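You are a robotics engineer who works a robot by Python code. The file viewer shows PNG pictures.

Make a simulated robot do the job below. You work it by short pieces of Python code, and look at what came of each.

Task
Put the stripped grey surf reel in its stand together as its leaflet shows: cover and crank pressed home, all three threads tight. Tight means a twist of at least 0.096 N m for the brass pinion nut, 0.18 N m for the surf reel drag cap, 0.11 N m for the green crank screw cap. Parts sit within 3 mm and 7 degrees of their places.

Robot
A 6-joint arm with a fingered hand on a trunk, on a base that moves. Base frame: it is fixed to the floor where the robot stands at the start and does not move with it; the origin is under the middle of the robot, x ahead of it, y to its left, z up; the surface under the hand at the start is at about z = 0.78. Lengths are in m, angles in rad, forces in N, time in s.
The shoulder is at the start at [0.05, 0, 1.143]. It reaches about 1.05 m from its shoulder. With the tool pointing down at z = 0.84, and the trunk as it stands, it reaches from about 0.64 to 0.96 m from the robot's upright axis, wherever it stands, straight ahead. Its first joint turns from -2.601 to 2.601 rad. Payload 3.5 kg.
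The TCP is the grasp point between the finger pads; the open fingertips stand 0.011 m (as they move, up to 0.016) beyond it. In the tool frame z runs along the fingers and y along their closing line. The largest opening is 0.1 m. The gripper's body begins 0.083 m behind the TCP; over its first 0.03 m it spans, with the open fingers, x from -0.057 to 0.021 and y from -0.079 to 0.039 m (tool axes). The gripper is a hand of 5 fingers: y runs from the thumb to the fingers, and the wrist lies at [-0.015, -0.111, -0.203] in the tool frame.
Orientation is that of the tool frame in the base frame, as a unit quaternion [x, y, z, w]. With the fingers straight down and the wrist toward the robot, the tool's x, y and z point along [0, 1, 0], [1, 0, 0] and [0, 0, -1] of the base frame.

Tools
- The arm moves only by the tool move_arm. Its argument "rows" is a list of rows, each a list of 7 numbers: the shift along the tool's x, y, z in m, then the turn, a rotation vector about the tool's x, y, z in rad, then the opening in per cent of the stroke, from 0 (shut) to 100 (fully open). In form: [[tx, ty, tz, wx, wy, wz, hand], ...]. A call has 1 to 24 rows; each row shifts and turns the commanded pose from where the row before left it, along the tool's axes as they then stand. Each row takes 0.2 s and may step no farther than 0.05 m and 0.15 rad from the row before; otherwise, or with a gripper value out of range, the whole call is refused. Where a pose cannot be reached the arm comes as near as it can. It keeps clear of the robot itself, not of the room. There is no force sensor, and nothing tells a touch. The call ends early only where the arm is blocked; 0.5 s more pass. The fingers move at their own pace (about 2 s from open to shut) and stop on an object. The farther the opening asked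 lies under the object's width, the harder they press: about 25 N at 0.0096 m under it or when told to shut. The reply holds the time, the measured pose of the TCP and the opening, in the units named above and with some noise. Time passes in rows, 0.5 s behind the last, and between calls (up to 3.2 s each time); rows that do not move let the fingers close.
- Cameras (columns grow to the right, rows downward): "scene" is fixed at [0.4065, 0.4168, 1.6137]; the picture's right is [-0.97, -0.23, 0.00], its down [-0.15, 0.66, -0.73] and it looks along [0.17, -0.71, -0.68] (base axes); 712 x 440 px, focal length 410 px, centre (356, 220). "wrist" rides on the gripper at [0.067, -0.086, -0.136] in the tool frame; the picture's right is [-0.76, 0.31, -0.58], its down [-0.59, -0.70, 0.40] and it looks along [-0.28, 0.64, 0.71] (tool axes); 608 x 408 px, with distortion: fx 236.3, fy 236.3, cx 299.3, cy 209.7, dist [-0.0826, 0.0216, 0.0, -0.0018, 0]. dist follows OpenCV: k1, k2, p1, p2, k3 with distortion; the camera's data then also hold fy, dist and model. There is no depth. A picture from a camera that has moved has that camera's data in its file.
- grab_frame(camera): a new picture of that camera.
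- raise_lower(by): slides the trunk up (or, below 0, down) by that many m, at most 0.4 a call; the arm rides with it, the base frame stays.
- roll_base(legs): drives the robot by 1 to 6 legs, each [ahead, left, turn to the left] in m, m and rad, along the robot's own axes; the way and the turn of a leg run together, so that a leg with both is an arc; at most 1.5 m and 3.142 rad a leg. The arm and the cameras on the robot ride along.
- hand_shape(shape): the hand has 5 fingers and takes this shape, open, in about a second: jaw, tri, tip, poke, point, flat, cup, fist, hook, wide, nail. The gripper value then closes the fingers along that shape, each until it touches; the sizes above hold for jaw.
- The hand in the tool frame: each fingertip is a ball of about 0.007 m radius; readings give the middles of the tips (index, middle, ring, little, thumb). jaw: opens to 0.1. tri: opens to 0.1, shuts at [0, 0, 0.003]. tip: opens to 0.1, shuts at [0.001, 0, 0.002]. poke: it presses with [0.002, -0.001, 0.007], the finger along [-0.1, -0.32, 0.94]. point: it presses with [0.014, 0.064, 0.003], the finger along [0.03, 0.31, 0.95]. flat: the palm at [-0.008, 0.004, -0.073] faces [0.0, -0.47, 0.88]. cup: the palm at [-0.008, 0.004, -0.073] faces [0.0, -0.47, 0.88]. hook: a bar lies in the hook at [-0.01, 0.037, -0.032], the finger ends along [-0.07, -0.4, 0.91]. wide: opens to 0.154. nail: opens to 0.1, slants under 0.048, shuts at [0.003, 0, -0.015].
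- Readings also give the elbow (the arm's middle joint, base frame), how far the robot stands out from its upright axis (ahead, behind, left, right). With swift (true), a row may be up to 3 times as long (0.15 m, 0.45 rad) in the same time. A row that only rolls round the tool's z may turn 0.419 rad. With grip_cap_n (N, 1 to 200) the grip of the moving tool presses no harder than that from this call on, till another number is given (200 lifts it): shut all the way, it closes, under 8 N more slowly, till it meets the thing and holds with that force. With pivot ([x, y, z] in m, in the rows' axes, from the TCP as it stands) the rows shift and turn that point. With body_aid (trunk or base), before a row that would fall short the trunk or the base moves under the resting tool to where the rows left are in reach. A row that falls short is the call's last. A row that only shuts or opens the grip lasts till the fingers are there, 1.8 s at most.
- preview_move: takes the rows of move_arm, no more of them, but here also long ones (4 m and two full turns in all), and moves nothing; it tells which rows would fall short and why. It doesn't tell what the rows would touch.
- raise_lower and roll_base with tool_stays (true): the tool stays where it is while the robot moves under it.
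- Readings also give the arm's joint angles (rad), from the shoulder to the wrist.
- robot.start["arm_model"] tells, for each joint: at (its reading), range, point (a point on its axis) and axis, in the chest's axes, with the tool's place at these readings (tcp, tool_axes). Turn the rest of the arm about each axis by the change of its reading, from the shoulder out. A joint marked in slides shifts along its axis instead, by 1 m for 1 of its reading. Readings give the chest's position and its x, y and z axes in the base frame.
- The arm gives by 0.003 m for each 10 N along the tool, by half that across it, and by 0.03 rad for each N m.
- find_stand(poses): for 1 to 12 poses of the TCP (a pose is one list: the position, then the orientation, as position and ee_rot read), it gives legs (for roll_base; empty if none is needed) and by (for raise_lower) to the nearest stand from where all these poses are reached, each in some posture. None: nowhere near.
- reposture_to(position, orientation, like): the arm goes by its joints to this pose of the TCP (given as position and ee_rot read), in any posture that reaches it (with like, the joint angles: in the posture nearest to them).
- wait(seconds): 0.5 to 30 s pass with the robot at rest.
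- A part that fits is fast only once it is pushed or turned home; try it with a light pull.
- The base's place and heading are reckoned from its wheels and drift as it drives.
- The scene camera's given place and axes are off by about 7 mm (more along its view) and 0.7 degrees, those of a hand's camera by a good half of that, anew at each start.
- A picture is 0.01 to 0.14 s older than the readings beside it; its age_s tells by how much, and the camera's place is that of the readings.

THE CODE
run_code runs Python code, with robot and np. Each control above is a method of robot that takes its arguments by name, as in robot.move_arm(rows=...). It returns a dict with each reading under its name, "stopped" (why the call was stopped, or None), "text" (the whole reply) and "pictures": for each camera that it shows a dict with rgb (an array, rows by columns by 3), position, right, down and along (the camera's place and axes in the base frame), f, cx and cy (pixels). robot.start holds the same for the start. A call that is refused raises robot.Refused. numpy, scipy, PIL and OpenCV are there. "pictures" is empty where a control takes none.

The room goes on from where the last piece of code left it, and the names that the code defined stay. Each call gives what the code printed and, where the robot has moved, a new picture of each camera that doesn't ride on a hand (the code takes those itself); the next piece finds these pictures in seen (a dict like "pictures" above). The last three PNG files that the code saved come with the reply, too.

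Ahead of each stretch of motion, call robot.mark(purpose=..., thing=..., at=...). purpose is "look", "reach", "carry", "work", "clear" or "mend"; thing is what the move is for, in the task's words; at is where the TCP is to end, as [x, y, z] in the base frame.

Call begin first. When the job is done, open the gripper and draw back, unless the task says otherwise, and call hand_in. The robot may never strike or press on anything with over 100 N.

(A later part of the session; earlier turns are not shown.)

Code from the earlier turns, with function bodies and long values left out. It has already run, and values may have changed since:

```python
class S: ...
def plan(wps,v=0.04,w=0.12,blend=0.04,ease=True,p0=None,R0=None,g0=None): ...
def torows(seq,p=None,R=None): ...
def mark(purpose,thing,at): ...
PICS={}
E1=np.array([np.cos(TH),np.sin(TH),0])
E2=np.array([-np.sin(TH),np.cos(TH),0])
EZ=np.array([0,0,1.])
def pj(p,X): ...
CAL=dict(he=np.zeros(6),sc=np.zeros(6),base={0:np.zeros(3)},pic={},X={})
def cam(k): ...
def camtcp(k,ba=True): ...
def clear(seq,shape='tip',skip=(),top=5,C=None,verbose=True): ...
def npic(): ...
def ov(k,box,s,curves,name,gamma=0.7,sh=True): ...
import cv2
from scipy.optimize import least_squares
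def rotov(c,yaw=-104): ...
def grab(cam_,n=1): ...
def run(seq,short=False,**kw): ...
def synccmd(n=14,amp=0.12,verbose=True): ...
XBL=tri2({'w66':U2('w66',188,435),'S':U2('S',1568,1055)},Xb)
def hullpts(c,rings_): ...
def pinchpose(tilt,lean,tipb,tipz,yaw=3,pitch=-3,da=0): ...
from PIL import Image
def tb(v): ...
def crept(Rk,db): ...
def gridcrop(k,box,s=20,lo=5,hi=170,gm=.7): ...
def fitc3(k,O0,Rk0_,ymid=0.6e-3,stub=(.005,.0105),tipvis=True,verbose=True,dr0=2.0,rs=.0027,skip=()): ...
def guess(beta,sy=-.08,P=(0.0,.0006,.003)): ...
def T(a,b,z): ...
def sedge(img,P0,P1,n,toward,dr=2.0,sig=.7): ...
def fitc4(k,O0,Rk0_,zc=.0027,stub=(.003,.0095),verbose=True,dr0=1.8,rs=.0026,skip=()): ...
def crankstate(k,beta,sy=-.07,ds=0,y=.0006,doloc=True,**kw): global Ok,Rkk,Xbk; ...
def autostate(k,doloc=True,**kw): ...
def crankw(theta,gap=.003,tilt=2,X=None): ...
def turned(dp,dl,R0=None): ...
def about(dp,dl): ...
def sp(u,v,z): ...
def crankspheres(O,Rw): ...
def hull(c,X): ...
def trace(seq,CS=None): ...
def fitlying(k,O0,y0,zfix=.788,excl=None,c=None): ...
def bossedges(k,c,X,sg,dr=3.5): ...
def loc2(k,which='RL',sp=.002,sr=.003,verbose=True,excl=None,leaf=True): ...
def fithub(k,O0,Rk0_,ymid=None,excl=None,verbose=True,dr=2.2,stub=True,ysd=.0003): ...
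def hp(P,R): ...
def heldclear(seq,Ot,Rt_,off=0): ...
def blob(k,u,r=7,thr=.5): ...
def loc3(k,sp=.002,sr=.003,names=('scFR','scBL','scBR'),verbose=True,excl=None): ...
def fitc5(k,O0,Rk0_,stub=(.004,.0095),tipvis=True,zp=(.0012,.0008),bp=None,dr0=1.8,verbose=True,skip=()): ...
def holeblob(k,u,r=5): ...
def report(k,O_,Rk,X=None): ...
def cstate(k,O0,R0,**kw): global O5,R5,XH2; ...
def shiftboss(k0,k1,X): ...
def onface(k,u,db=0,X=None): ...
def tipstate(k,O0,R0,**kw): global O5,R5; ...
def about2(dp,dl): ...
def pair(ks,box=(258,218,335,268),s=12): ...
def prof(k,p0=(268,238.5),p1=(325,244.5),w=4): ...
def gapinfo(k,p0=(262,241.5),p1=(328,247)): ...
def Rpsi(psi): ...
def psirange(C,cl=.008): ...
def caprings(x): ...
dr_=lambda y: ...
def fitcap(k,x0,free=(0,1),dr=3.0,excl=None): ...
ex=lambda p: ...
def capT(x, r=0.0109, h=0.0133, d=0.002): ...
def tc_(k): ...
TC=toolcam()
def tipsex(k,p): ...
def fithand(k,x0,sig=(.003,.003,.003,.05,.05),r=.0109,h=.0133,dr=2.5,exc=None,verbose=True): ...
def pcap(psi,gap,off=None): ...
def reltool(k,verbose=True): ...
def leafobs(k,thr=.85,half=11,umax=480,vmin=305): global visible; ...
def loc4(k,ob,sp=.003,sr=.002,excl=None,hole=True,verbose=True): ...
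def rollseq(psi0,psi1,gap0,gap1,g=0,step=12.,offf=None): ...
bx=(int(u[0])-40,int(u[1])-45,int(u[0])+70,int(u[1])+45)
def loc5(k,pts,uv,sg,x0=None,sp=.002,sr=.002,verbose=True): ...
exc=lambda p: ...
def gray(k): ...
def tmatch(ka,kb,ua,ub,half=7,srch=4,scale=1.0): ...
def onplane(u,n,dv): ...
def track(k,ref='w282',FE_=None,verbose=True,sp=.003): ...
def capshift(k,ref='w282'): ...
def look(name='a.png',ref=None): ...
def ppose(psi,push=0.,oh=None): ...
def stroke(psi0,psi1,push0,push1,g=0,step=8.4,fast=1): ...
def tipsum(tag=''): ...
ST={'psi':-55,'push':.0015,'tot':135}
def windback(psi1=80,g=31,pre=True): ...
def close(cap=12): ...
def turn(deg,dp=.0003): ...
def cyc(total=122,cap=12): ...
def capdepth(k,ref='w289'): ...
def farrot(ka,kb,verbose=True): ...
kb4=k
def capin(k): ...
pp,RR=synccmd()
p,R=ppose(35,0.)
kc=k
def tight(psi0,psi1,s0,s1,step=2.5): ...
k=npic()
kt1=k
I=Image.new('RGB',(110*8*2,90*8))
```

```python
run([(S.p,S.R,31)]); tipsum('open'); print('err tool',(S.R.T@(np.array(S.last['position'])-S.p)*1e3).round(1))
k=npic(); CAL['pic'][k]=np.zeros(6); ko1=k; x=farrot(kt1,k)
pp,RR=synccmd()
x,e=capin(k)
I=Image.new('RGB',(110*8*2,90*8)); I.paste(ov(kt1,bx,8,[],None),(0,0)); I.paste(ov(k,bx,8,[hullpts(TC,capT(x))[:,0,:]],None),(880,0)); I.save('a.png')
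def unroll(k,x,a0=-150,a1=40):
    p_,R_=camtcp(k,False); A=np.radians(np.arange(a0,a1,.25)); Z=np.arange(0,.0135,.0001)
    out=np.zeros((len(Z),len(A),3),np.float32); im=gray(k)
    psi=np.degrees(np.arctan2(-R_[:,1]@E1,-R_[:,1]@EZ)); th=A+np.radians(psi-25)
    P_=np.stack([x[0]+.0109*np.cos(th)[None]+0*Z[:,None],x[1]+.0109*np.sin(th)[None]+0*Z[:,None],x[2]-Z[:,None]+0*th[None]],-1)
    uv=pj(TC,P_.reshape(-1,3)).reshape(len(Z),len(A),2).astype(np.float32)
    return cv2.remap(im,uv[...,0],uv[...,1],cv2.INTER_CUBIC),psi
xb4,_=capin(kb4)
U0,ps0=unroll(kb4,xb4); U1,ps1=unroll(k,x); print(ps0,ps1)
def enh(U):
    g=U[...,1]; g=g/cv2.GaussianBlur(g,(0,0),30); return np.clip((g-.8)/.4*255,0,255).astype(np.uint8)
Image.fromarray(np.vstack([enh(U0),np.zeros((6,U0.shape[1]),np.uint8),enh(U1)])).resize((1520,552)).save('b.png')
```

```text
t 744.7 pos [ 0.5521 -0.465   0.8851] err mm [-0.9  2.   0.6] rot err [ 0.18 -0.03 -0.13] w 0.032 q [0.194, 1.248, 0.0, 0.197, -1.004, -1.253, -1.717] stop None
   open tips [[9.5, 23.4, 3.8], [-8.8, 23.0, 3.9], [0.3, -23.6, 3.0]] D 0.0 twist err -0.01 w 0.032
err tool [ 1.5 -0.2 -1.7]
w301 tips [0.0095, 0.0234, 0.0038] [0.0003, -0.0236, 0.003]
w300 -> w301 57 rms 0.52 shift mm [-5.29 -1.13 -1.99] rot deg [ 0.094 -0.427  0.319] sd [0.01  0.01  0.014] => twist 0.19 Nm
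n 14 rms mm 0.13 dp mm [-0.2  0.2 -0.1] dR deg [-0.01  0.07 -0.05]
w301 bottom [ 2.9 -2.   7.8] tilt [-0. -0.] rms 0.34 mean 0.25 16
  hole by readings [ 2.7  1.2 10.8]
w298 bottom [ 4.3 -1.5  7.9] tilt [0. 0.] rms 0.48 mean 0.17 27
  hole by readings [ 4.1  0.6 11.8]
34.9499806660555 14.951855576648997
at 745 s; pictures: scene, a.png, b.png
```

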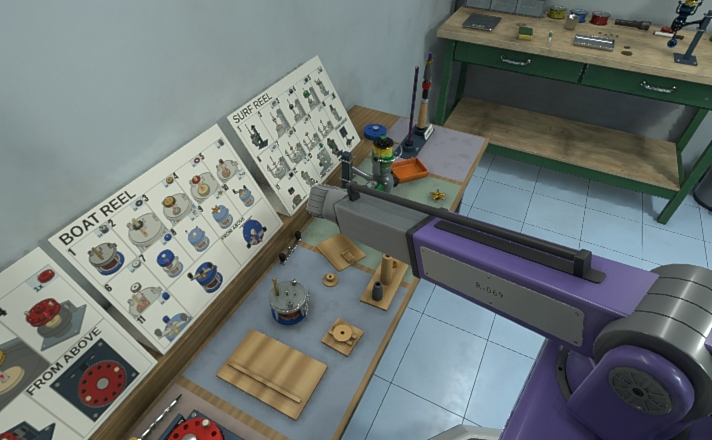

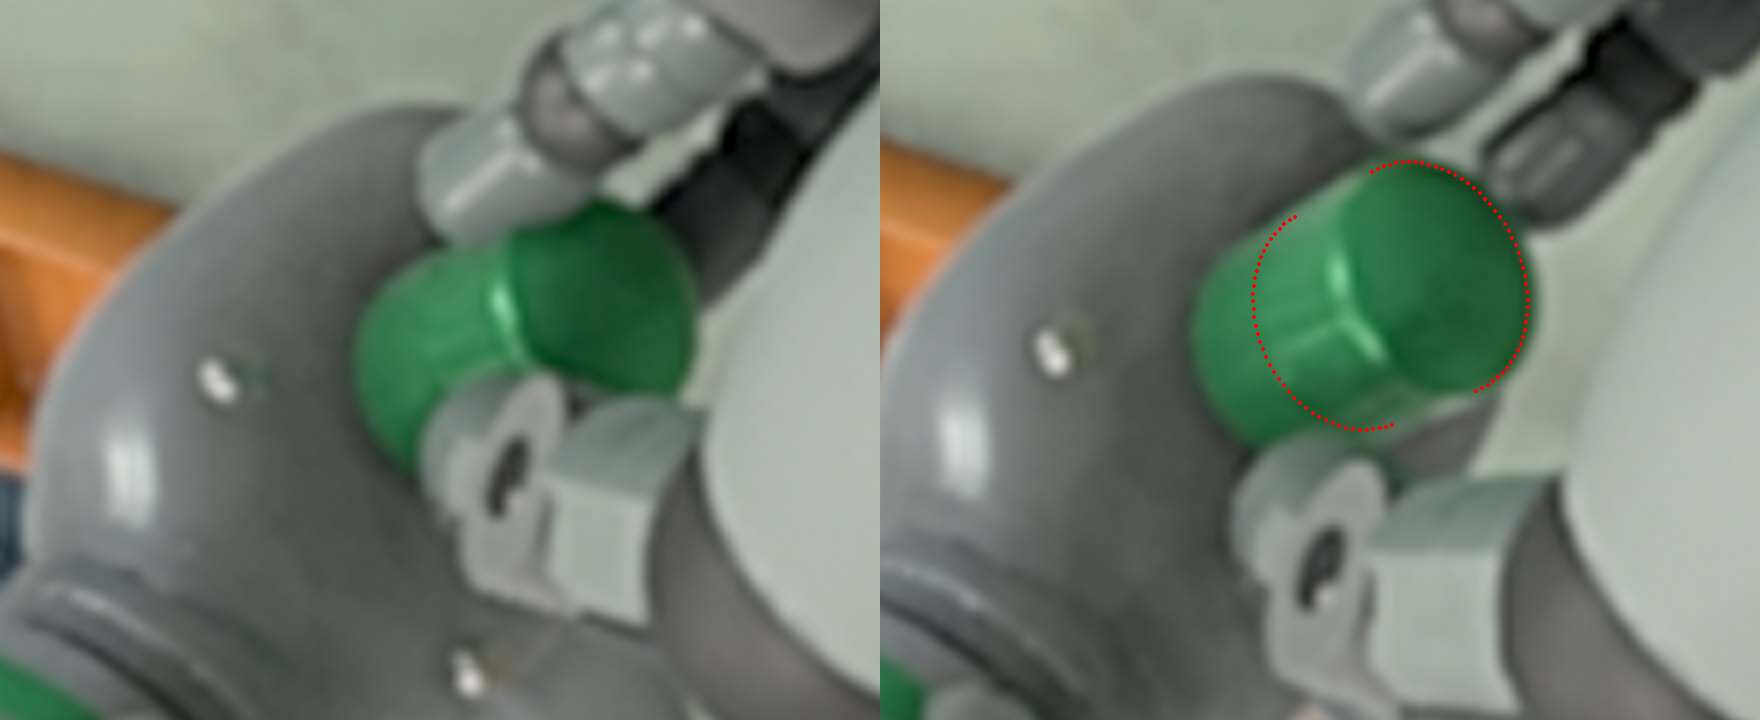

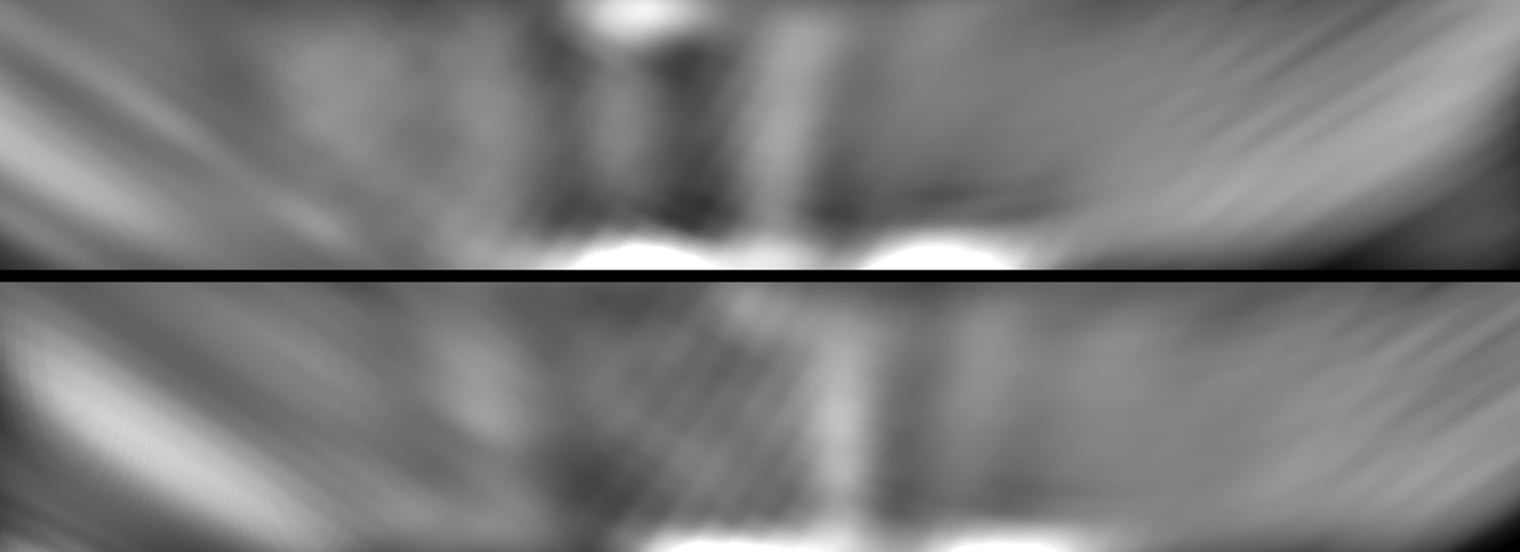

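```python
S.p,S.R=pp.copy(),RR.copy()
R15=Rpsi(15)
OH=np.array([.003,0,0.]); PC=S.p+R15@np.array([.0018+.0008,-.0003,-.0003])
p,R=ppose(15,0.)
mark('work','green crank screw cap',ppose(3,0.)[0])
run([(p,R,27)]+[(p,R,0)]*6,grip_cap_n=25); tipsum('closed'); print('err tool',(S.R.T@(np.array(S.last['position'])-S.p)*1e3).round(1))
def centre():
    T_=np.array(S.last['fingertips'])[[0,1,4]][:,:2]*1e3
    s=least_squares(lambda c:np.linalg.norm(T_-c[:2],axis=1)-c[2],[0,0,16.5]).x; an=np.degrees(np.arctan2(*(T_-s[:2]).T[::-1])); print('   centre',s.round(1),'angles',an.round(1),'world angles',(an+15-ST['psi']).round(1)); return s
centre(); kc2=npic(); CAL['pic'][kc2]=np.zeros(6)
run(tight(15,5,0,.004,step=1.5)); ST['psi']=5; tipsum('psi 5'); print('err tool',(S.R.T@(np.array(S.last['position'])-S.p)*1e3).round(1)); centre()
k=npic(); CAL['pic'][k]=np.zeros(6); kt2=k
I=Image.new('RGB',(110*8*2,90*8)); I.paste(ov(kc2,bx,8,[],None),(0,0)); I.paste(ov(k,bx,8,[],None),(880,0)); I.save('a.png')
```

```text
t 747.1 pos [ 0.5526 -0.4675  0.8852] err mm [-0.7 -0.8  0.6] rot err [ 0.16 -0.03 -0.29] w 0.0149 q [0.194, 1.248, 0.0, 0.197, -1.002, -1.255, -1.717] stop None
   closed tips [[8.7, 14.9, 3.8], [-9.2, 14.3, 2.8], [1.3, -15.0, 1.9]] D -1.6 twist err -0.01 w 0.0149
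err tool [ 0.6 -0.4  1. ]
   centre [ 0.2  1.1 16.2] angles [ 58.3 125.5 -86.1] world angles [ 58.3 125.5 -86.1]
w302 tips [0.0087, 0.0149, 0.0038] [0.0013, -0.015, 0.0019]
t 748.9 pos [ 0.5525 -0.4674  0.8853] err mm [-4.8  0.2  0.5] rot err [ 0.13  0.13 -0.18] w 0.0149 q [0.202, 1.248, 0.0, 0.18, -0.997, -1.143, -1.59] stop None
   psi 5 tips [[10.9, 14.0, 4.5], [-9.2, 14.3, 2.8], [-0.6, -15.1, 1.9]] D 1.5 twist err -0.16 w 0.0149
err tool [ 4.7 -0.1  0.9]
   centre [ 0.7  1.2 16.4] angles [ 51.3 127.  -94.4] world angles [ 61.3 137.  -84.4]
w303 tips [0.0109, 0.014, 0.0045] [-0.0006, -0.0151, 0.0019]
at 749 s; pictures: scene, a.png
```

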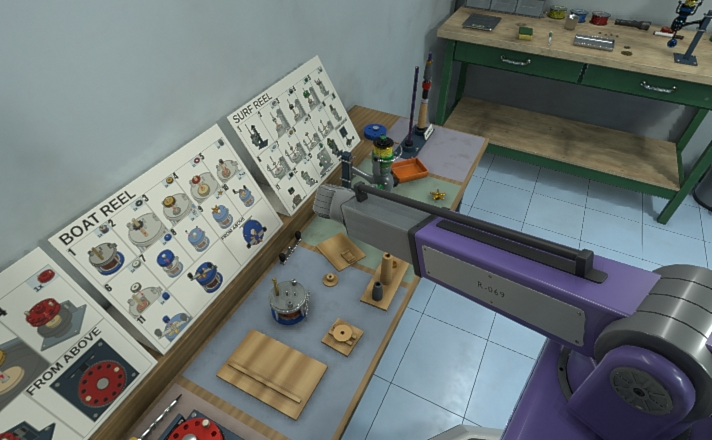

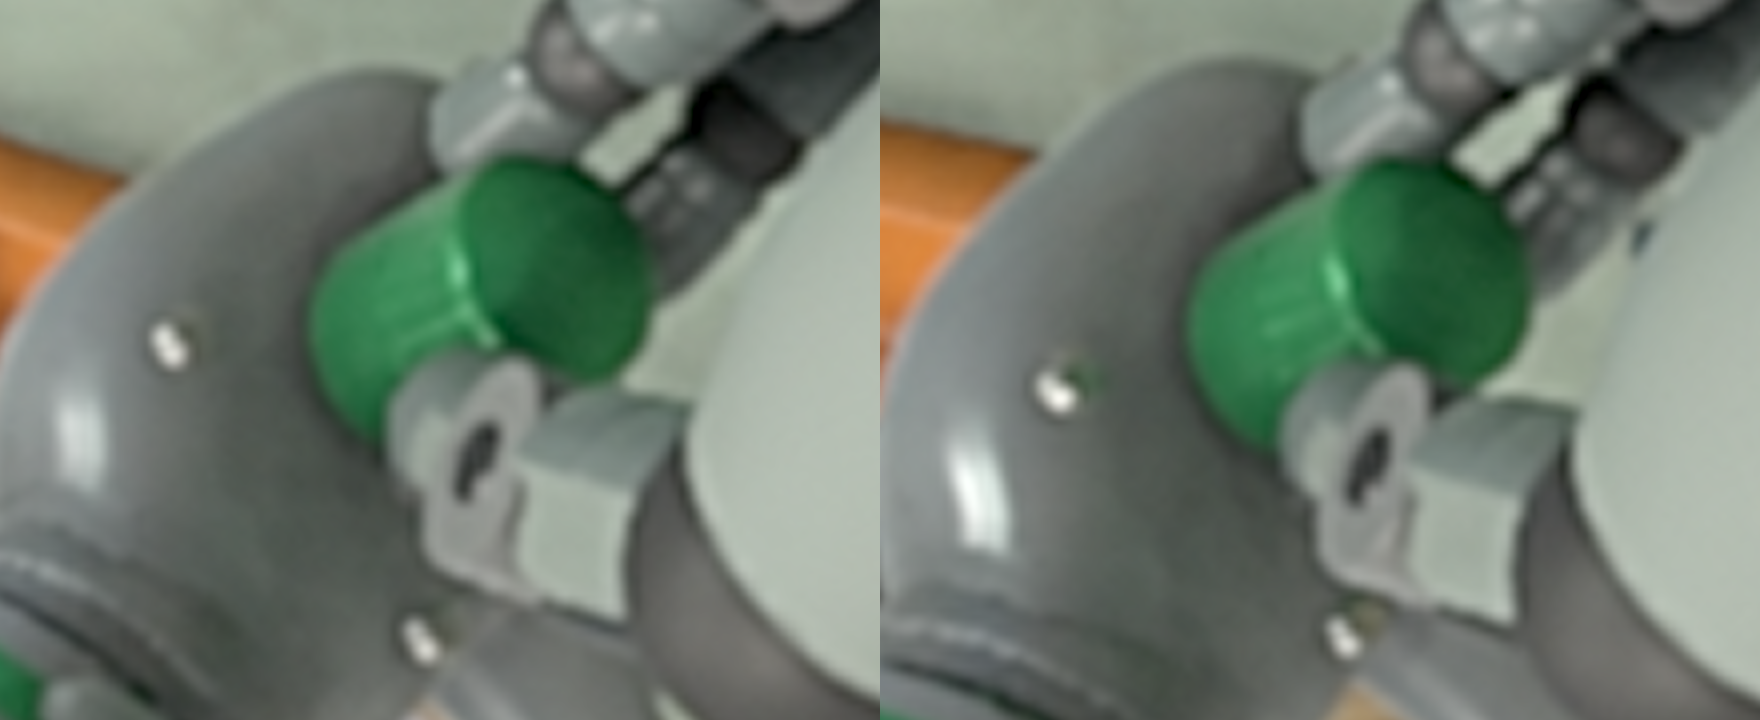

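```python
run(tight(5,1,.004,.0062,step=.8)); ST['psi']=1; tipsum('psi 1'); print('err tool',(S.R.T@(np.array(S.last['position'])-S.p)*1e3).round(1)); centre()
k=npic(); CAL['pic'][k]=np.zeros(6); kt3=k
I=Image.new('RGB',(110*8*2,90*8)); I.paste(ov(kt2,bx,8,[],None),(0,0)); I.paste(ov(k,bx,8,[],None),(880,0)); I.save('a.png')
```

```text
t 750.2 pos [ 0.5559 -0.4666  0.8856] err mm [-3.5  1.6  0.3] rot err [ 0.34  0.51 -0.31] w 0.015 q [0.204, 1.248, 0.0, 0.176, -0.995, -1.107, -1.541] stop None
   psi 1 tips [[8.6, 16.6, 3.8], [-7.3, 13.4, 1.7], [1.2, -15.2, 2.7]] D -0.6 twist err -0.58 w 0.015
err tool [ 3.8 -0.3 -0.7]
   centre [ 3.5  1.  16.4] angles [ 71.7 131.  -97.9] world angles [ 85.7 145.  -83.9]
w304 tips [0.0086, 0.0166, 0.0038] [0.0012, -0.0152, 0.0027]
at 750 s; pictures: scene, a.png
```

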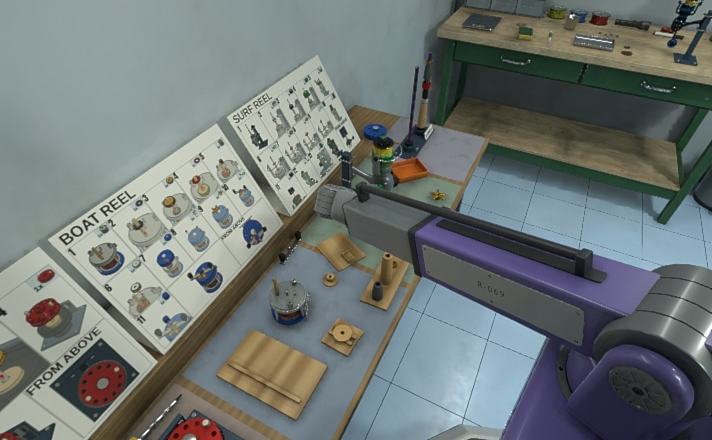

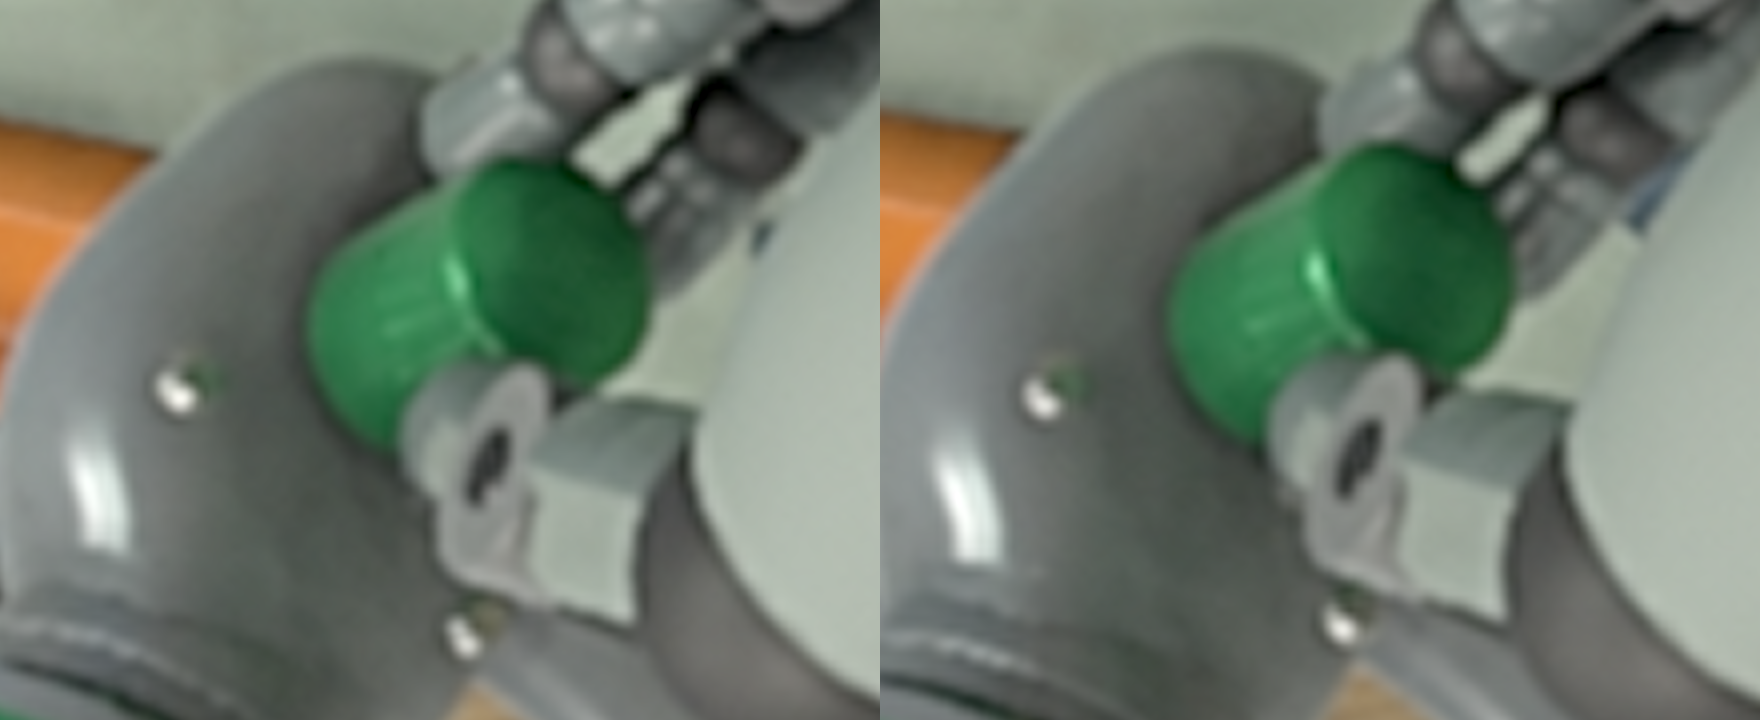

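```python
pE=S.p+.12*E2+.10*EZ-.02*E1; RE_=Rpsi(8)
seq=[(S.p,S.R,34)]+plan([(S.p+.035*E2+.002*EZ,S.R,42,.015),(pE,RE_,100,.035)],g0=34,blend=.02)
clear(seq,'tri',top=6,skip=('boss',))
pv=robot.preview_move(rows=torows(seq))['text']; print(pv[:40]); assert 'every row is in reach' in pv
mark('clear','green crank screw cap',pE)
r=run(seq)
k=npic(); CAL['pic'][k]=np.zeros(6); kf=k
Image.fromarray(np.clip(PICS[k]['rgb'],0,255).astype(np.uint8)).resize((1824,1224),Image.BICUBIC).save('a.png')
```

```text
clear: body 11(thumb@0), armL 13(thumb@0), disc 18(thumb@0), stem 31(thumb@0), shaft 31(thumb@0), spool 40(thumb@0)
every row is in reach
fingertips at the 
t 753.5 pos [ 0.5685 -0.3453  0.9863] err mm [-0.6  1.6  1. ] rot err [ 0.13 -0.17 -0.11] w 0.0832 q [0.014, 1.386, 0.0, 0.112, -0.944, -1.4, -1.639] stop None
w305 tips [0.0092, 0.0483, 0.0013] [-0.0001, -0.0491, 0.0034]
at 754 s; pictures: scene, a.png
```

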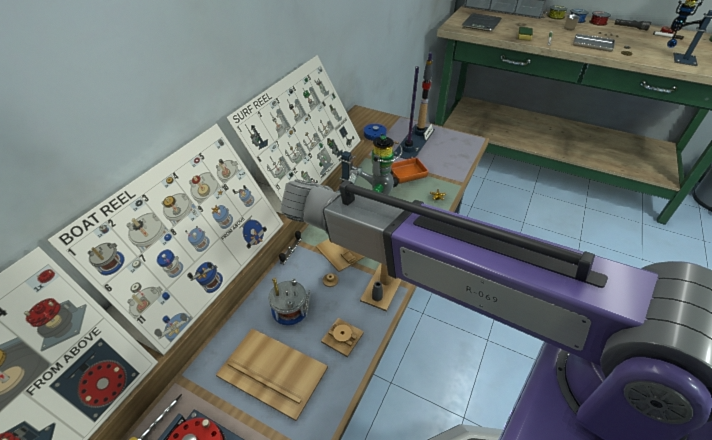

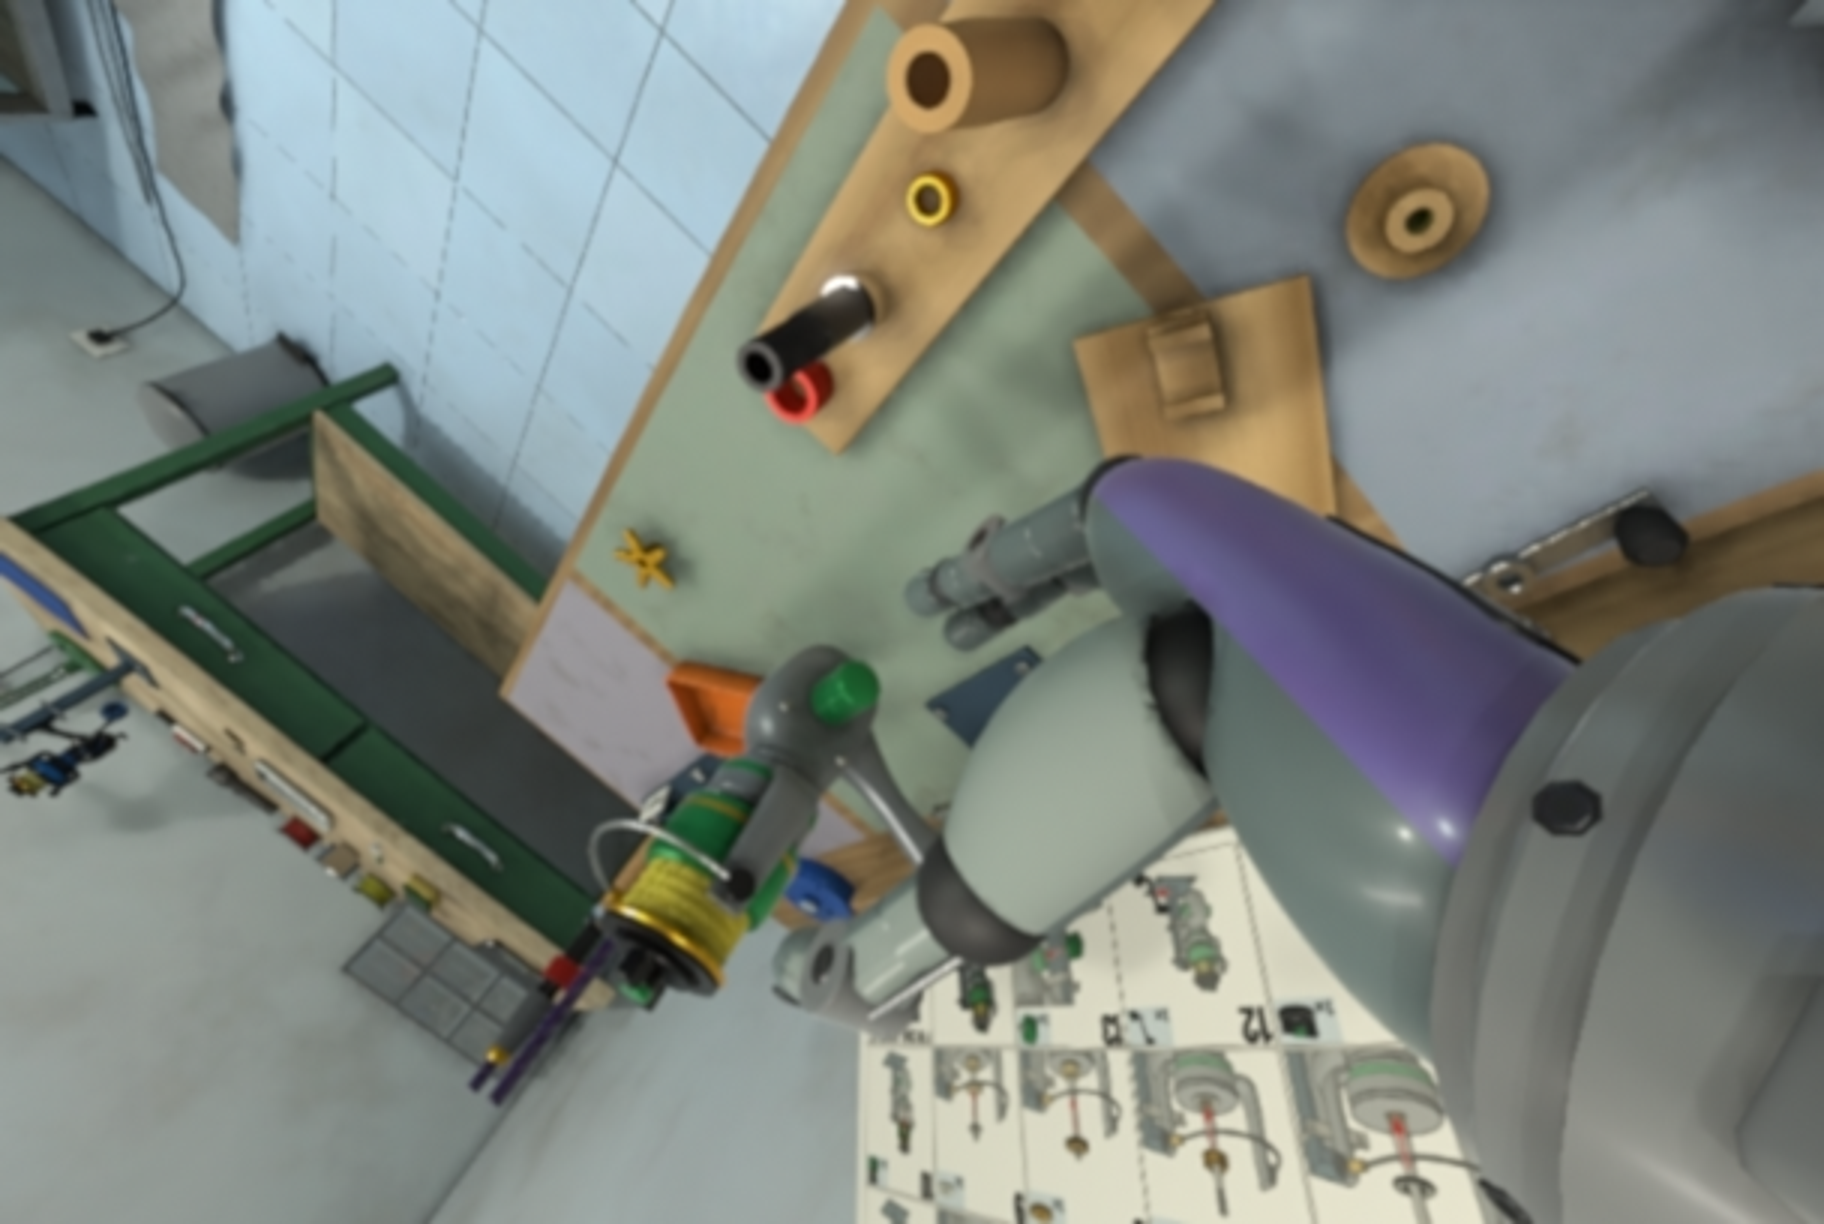

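```python
out=leafobs(kf,vmin=300); print(len(out))
try:
    x0=np.zeros(6); loc5(kf,[CAL['X'][n] for n in out],list(out.values()),[.3]*len(out),x0,verbose=False)
except Exception as e_: print(e_)
c=cam(kf); b5=(185,205,305,345)
A=ov(kf,b5,7,rotov(c)+[hullpts(c,[(XBL,.0109,E2),(XBL+.0133*E2,.0109,E2)])[::3,0,:]],None)
for yw in (-111,-104,-97): print(yw,[p.round(1).tolist() for p in rotov(c,yw)][1])
B_=ov('w297',(190,205,310,345),7,[],None)
I=Image.new('RGB',(A.width*2,A.height)); I.paste(A,(0,0)); I.paste(B_,(A.width,0)); I.save('a.png')
sc=grab('scene',6); s0=robot.start['pictures']['scene']['rgb']; b6=(200,40,500,400)
A=ov({'rgb':s0},b6,3,[],None,gamma=.9); B_=ov(sc,b6,3,[],None,gamma=.9)
I=Image.new('RGB',(A.width*2,A.height)); I.paste(A,(0,0)); I.paste(B_,(A.width,0)); I.save('b.png')
```

```text
28
-111 [[249.3, 297.9]]
-104 [[245.9, 295.0]]
-97 [[242.3, 292.3]]
at 754 s; pictures: a.png, b.png
```

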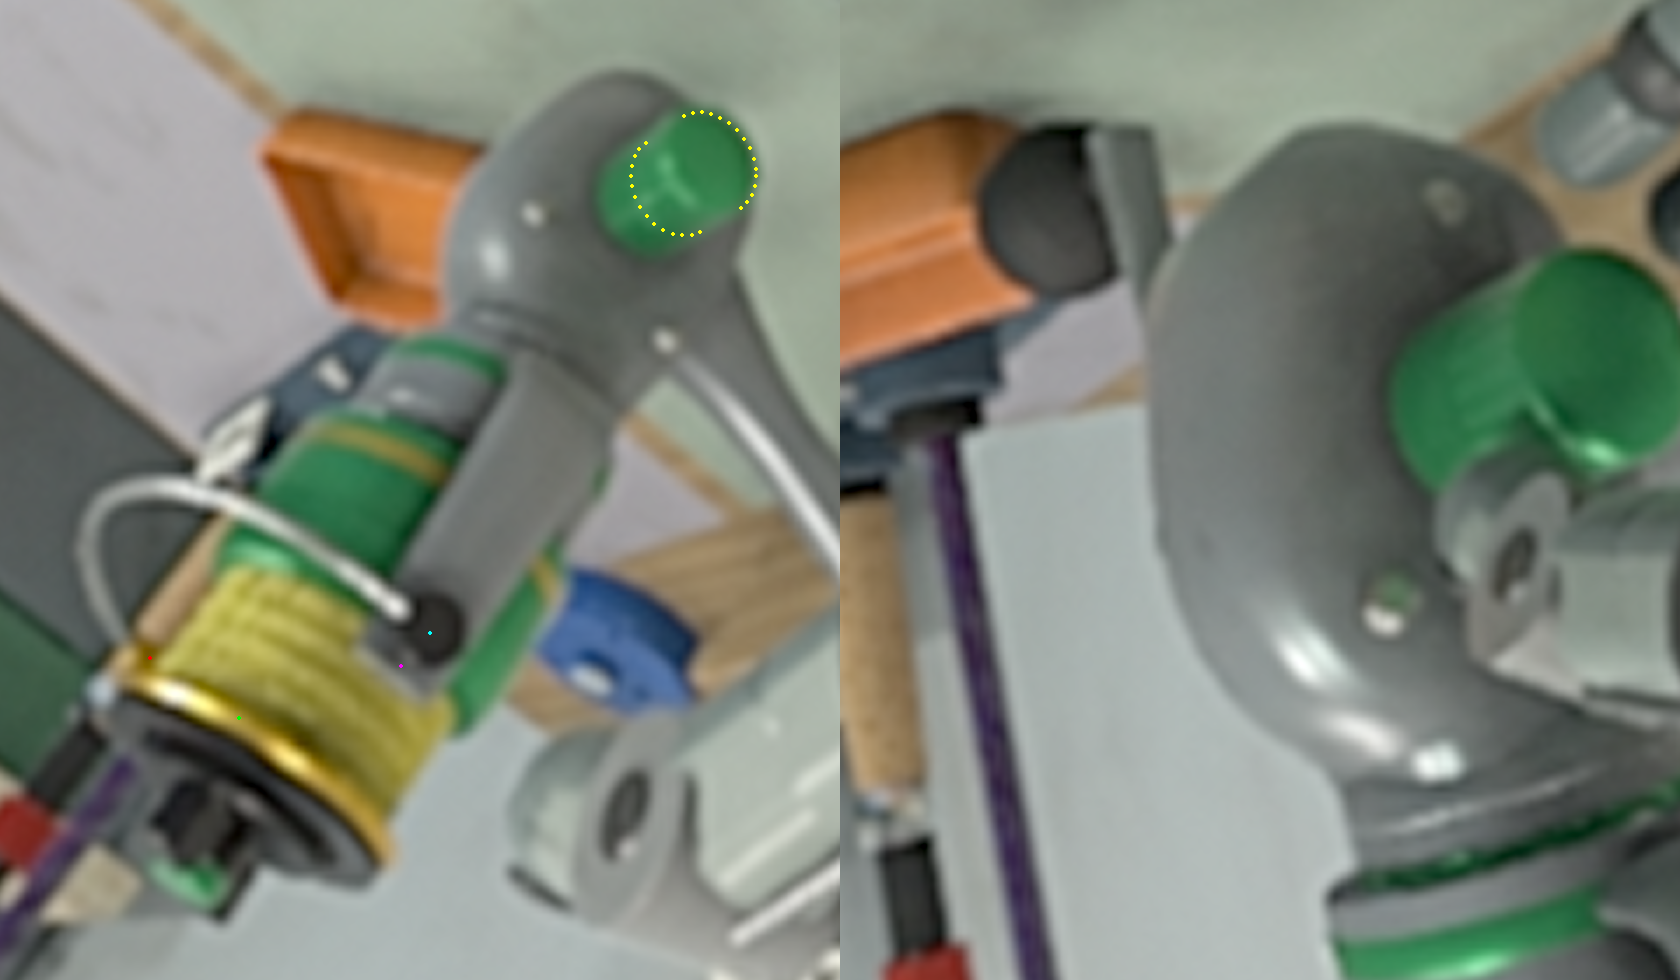

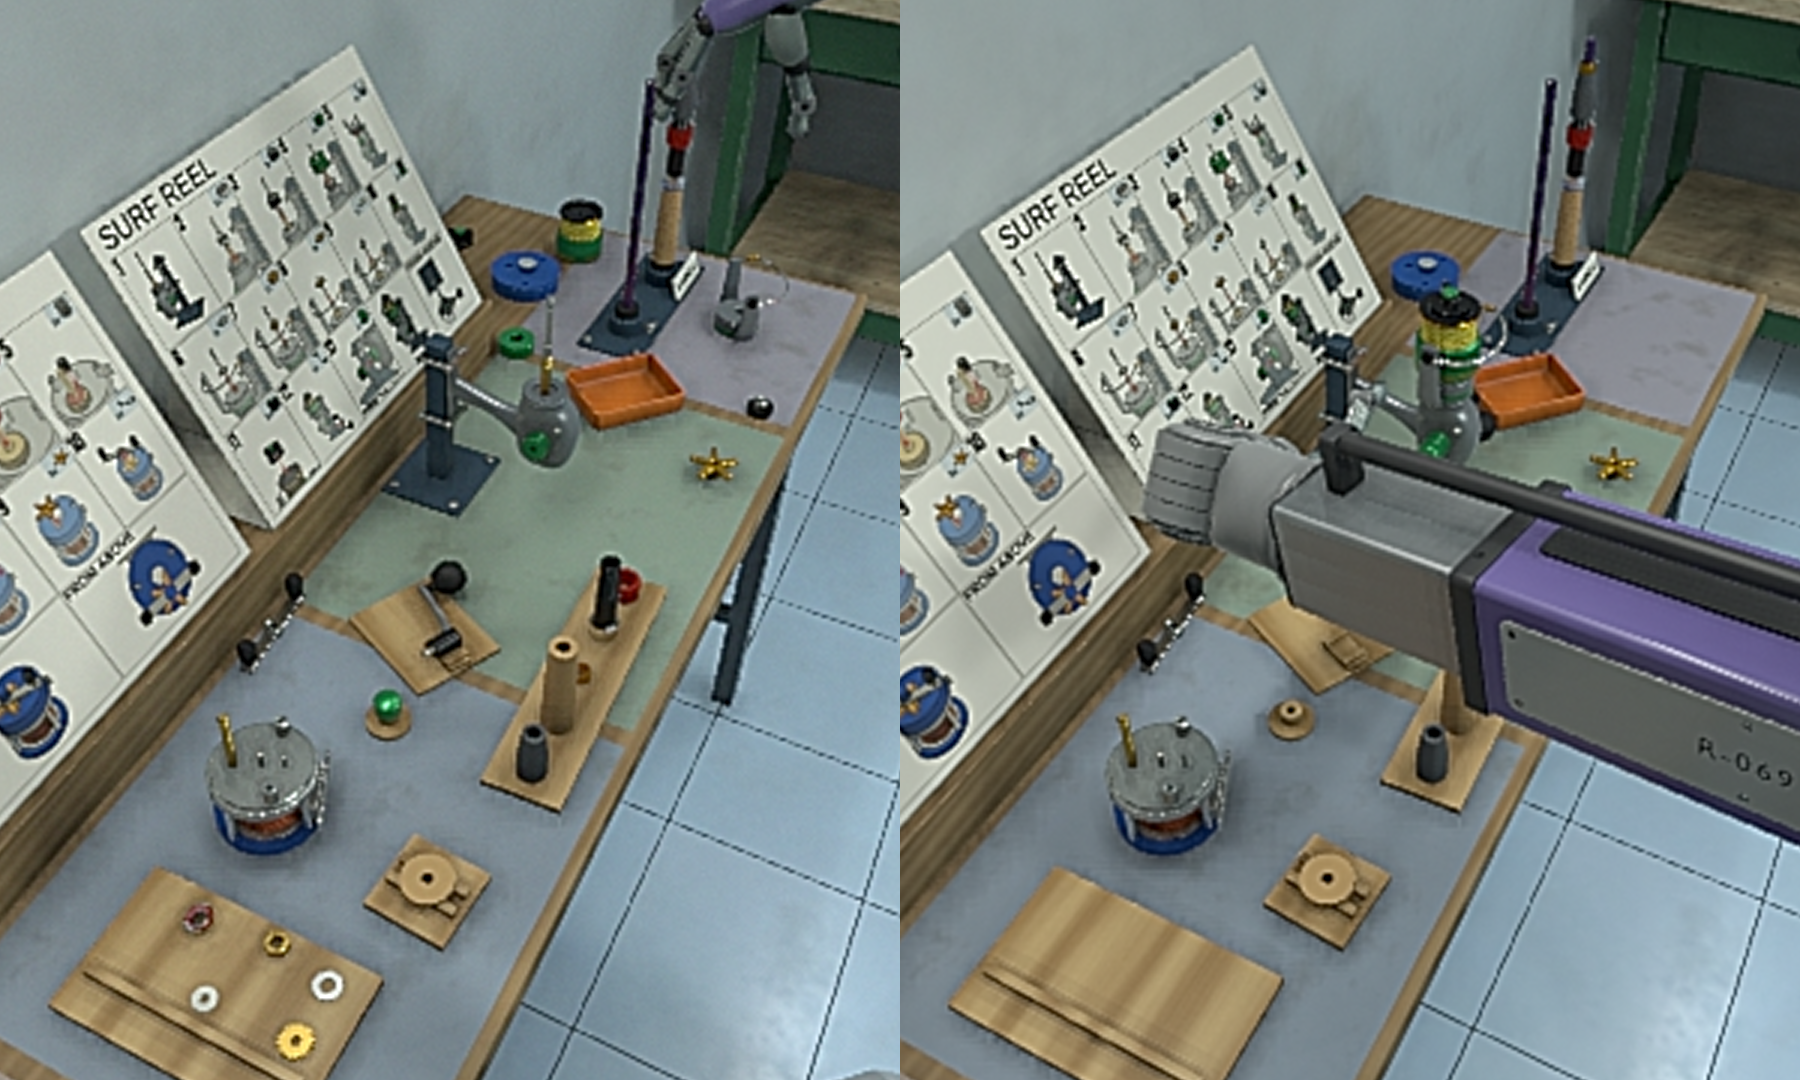

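Request:
hand_in()

```text
Handed in.
```

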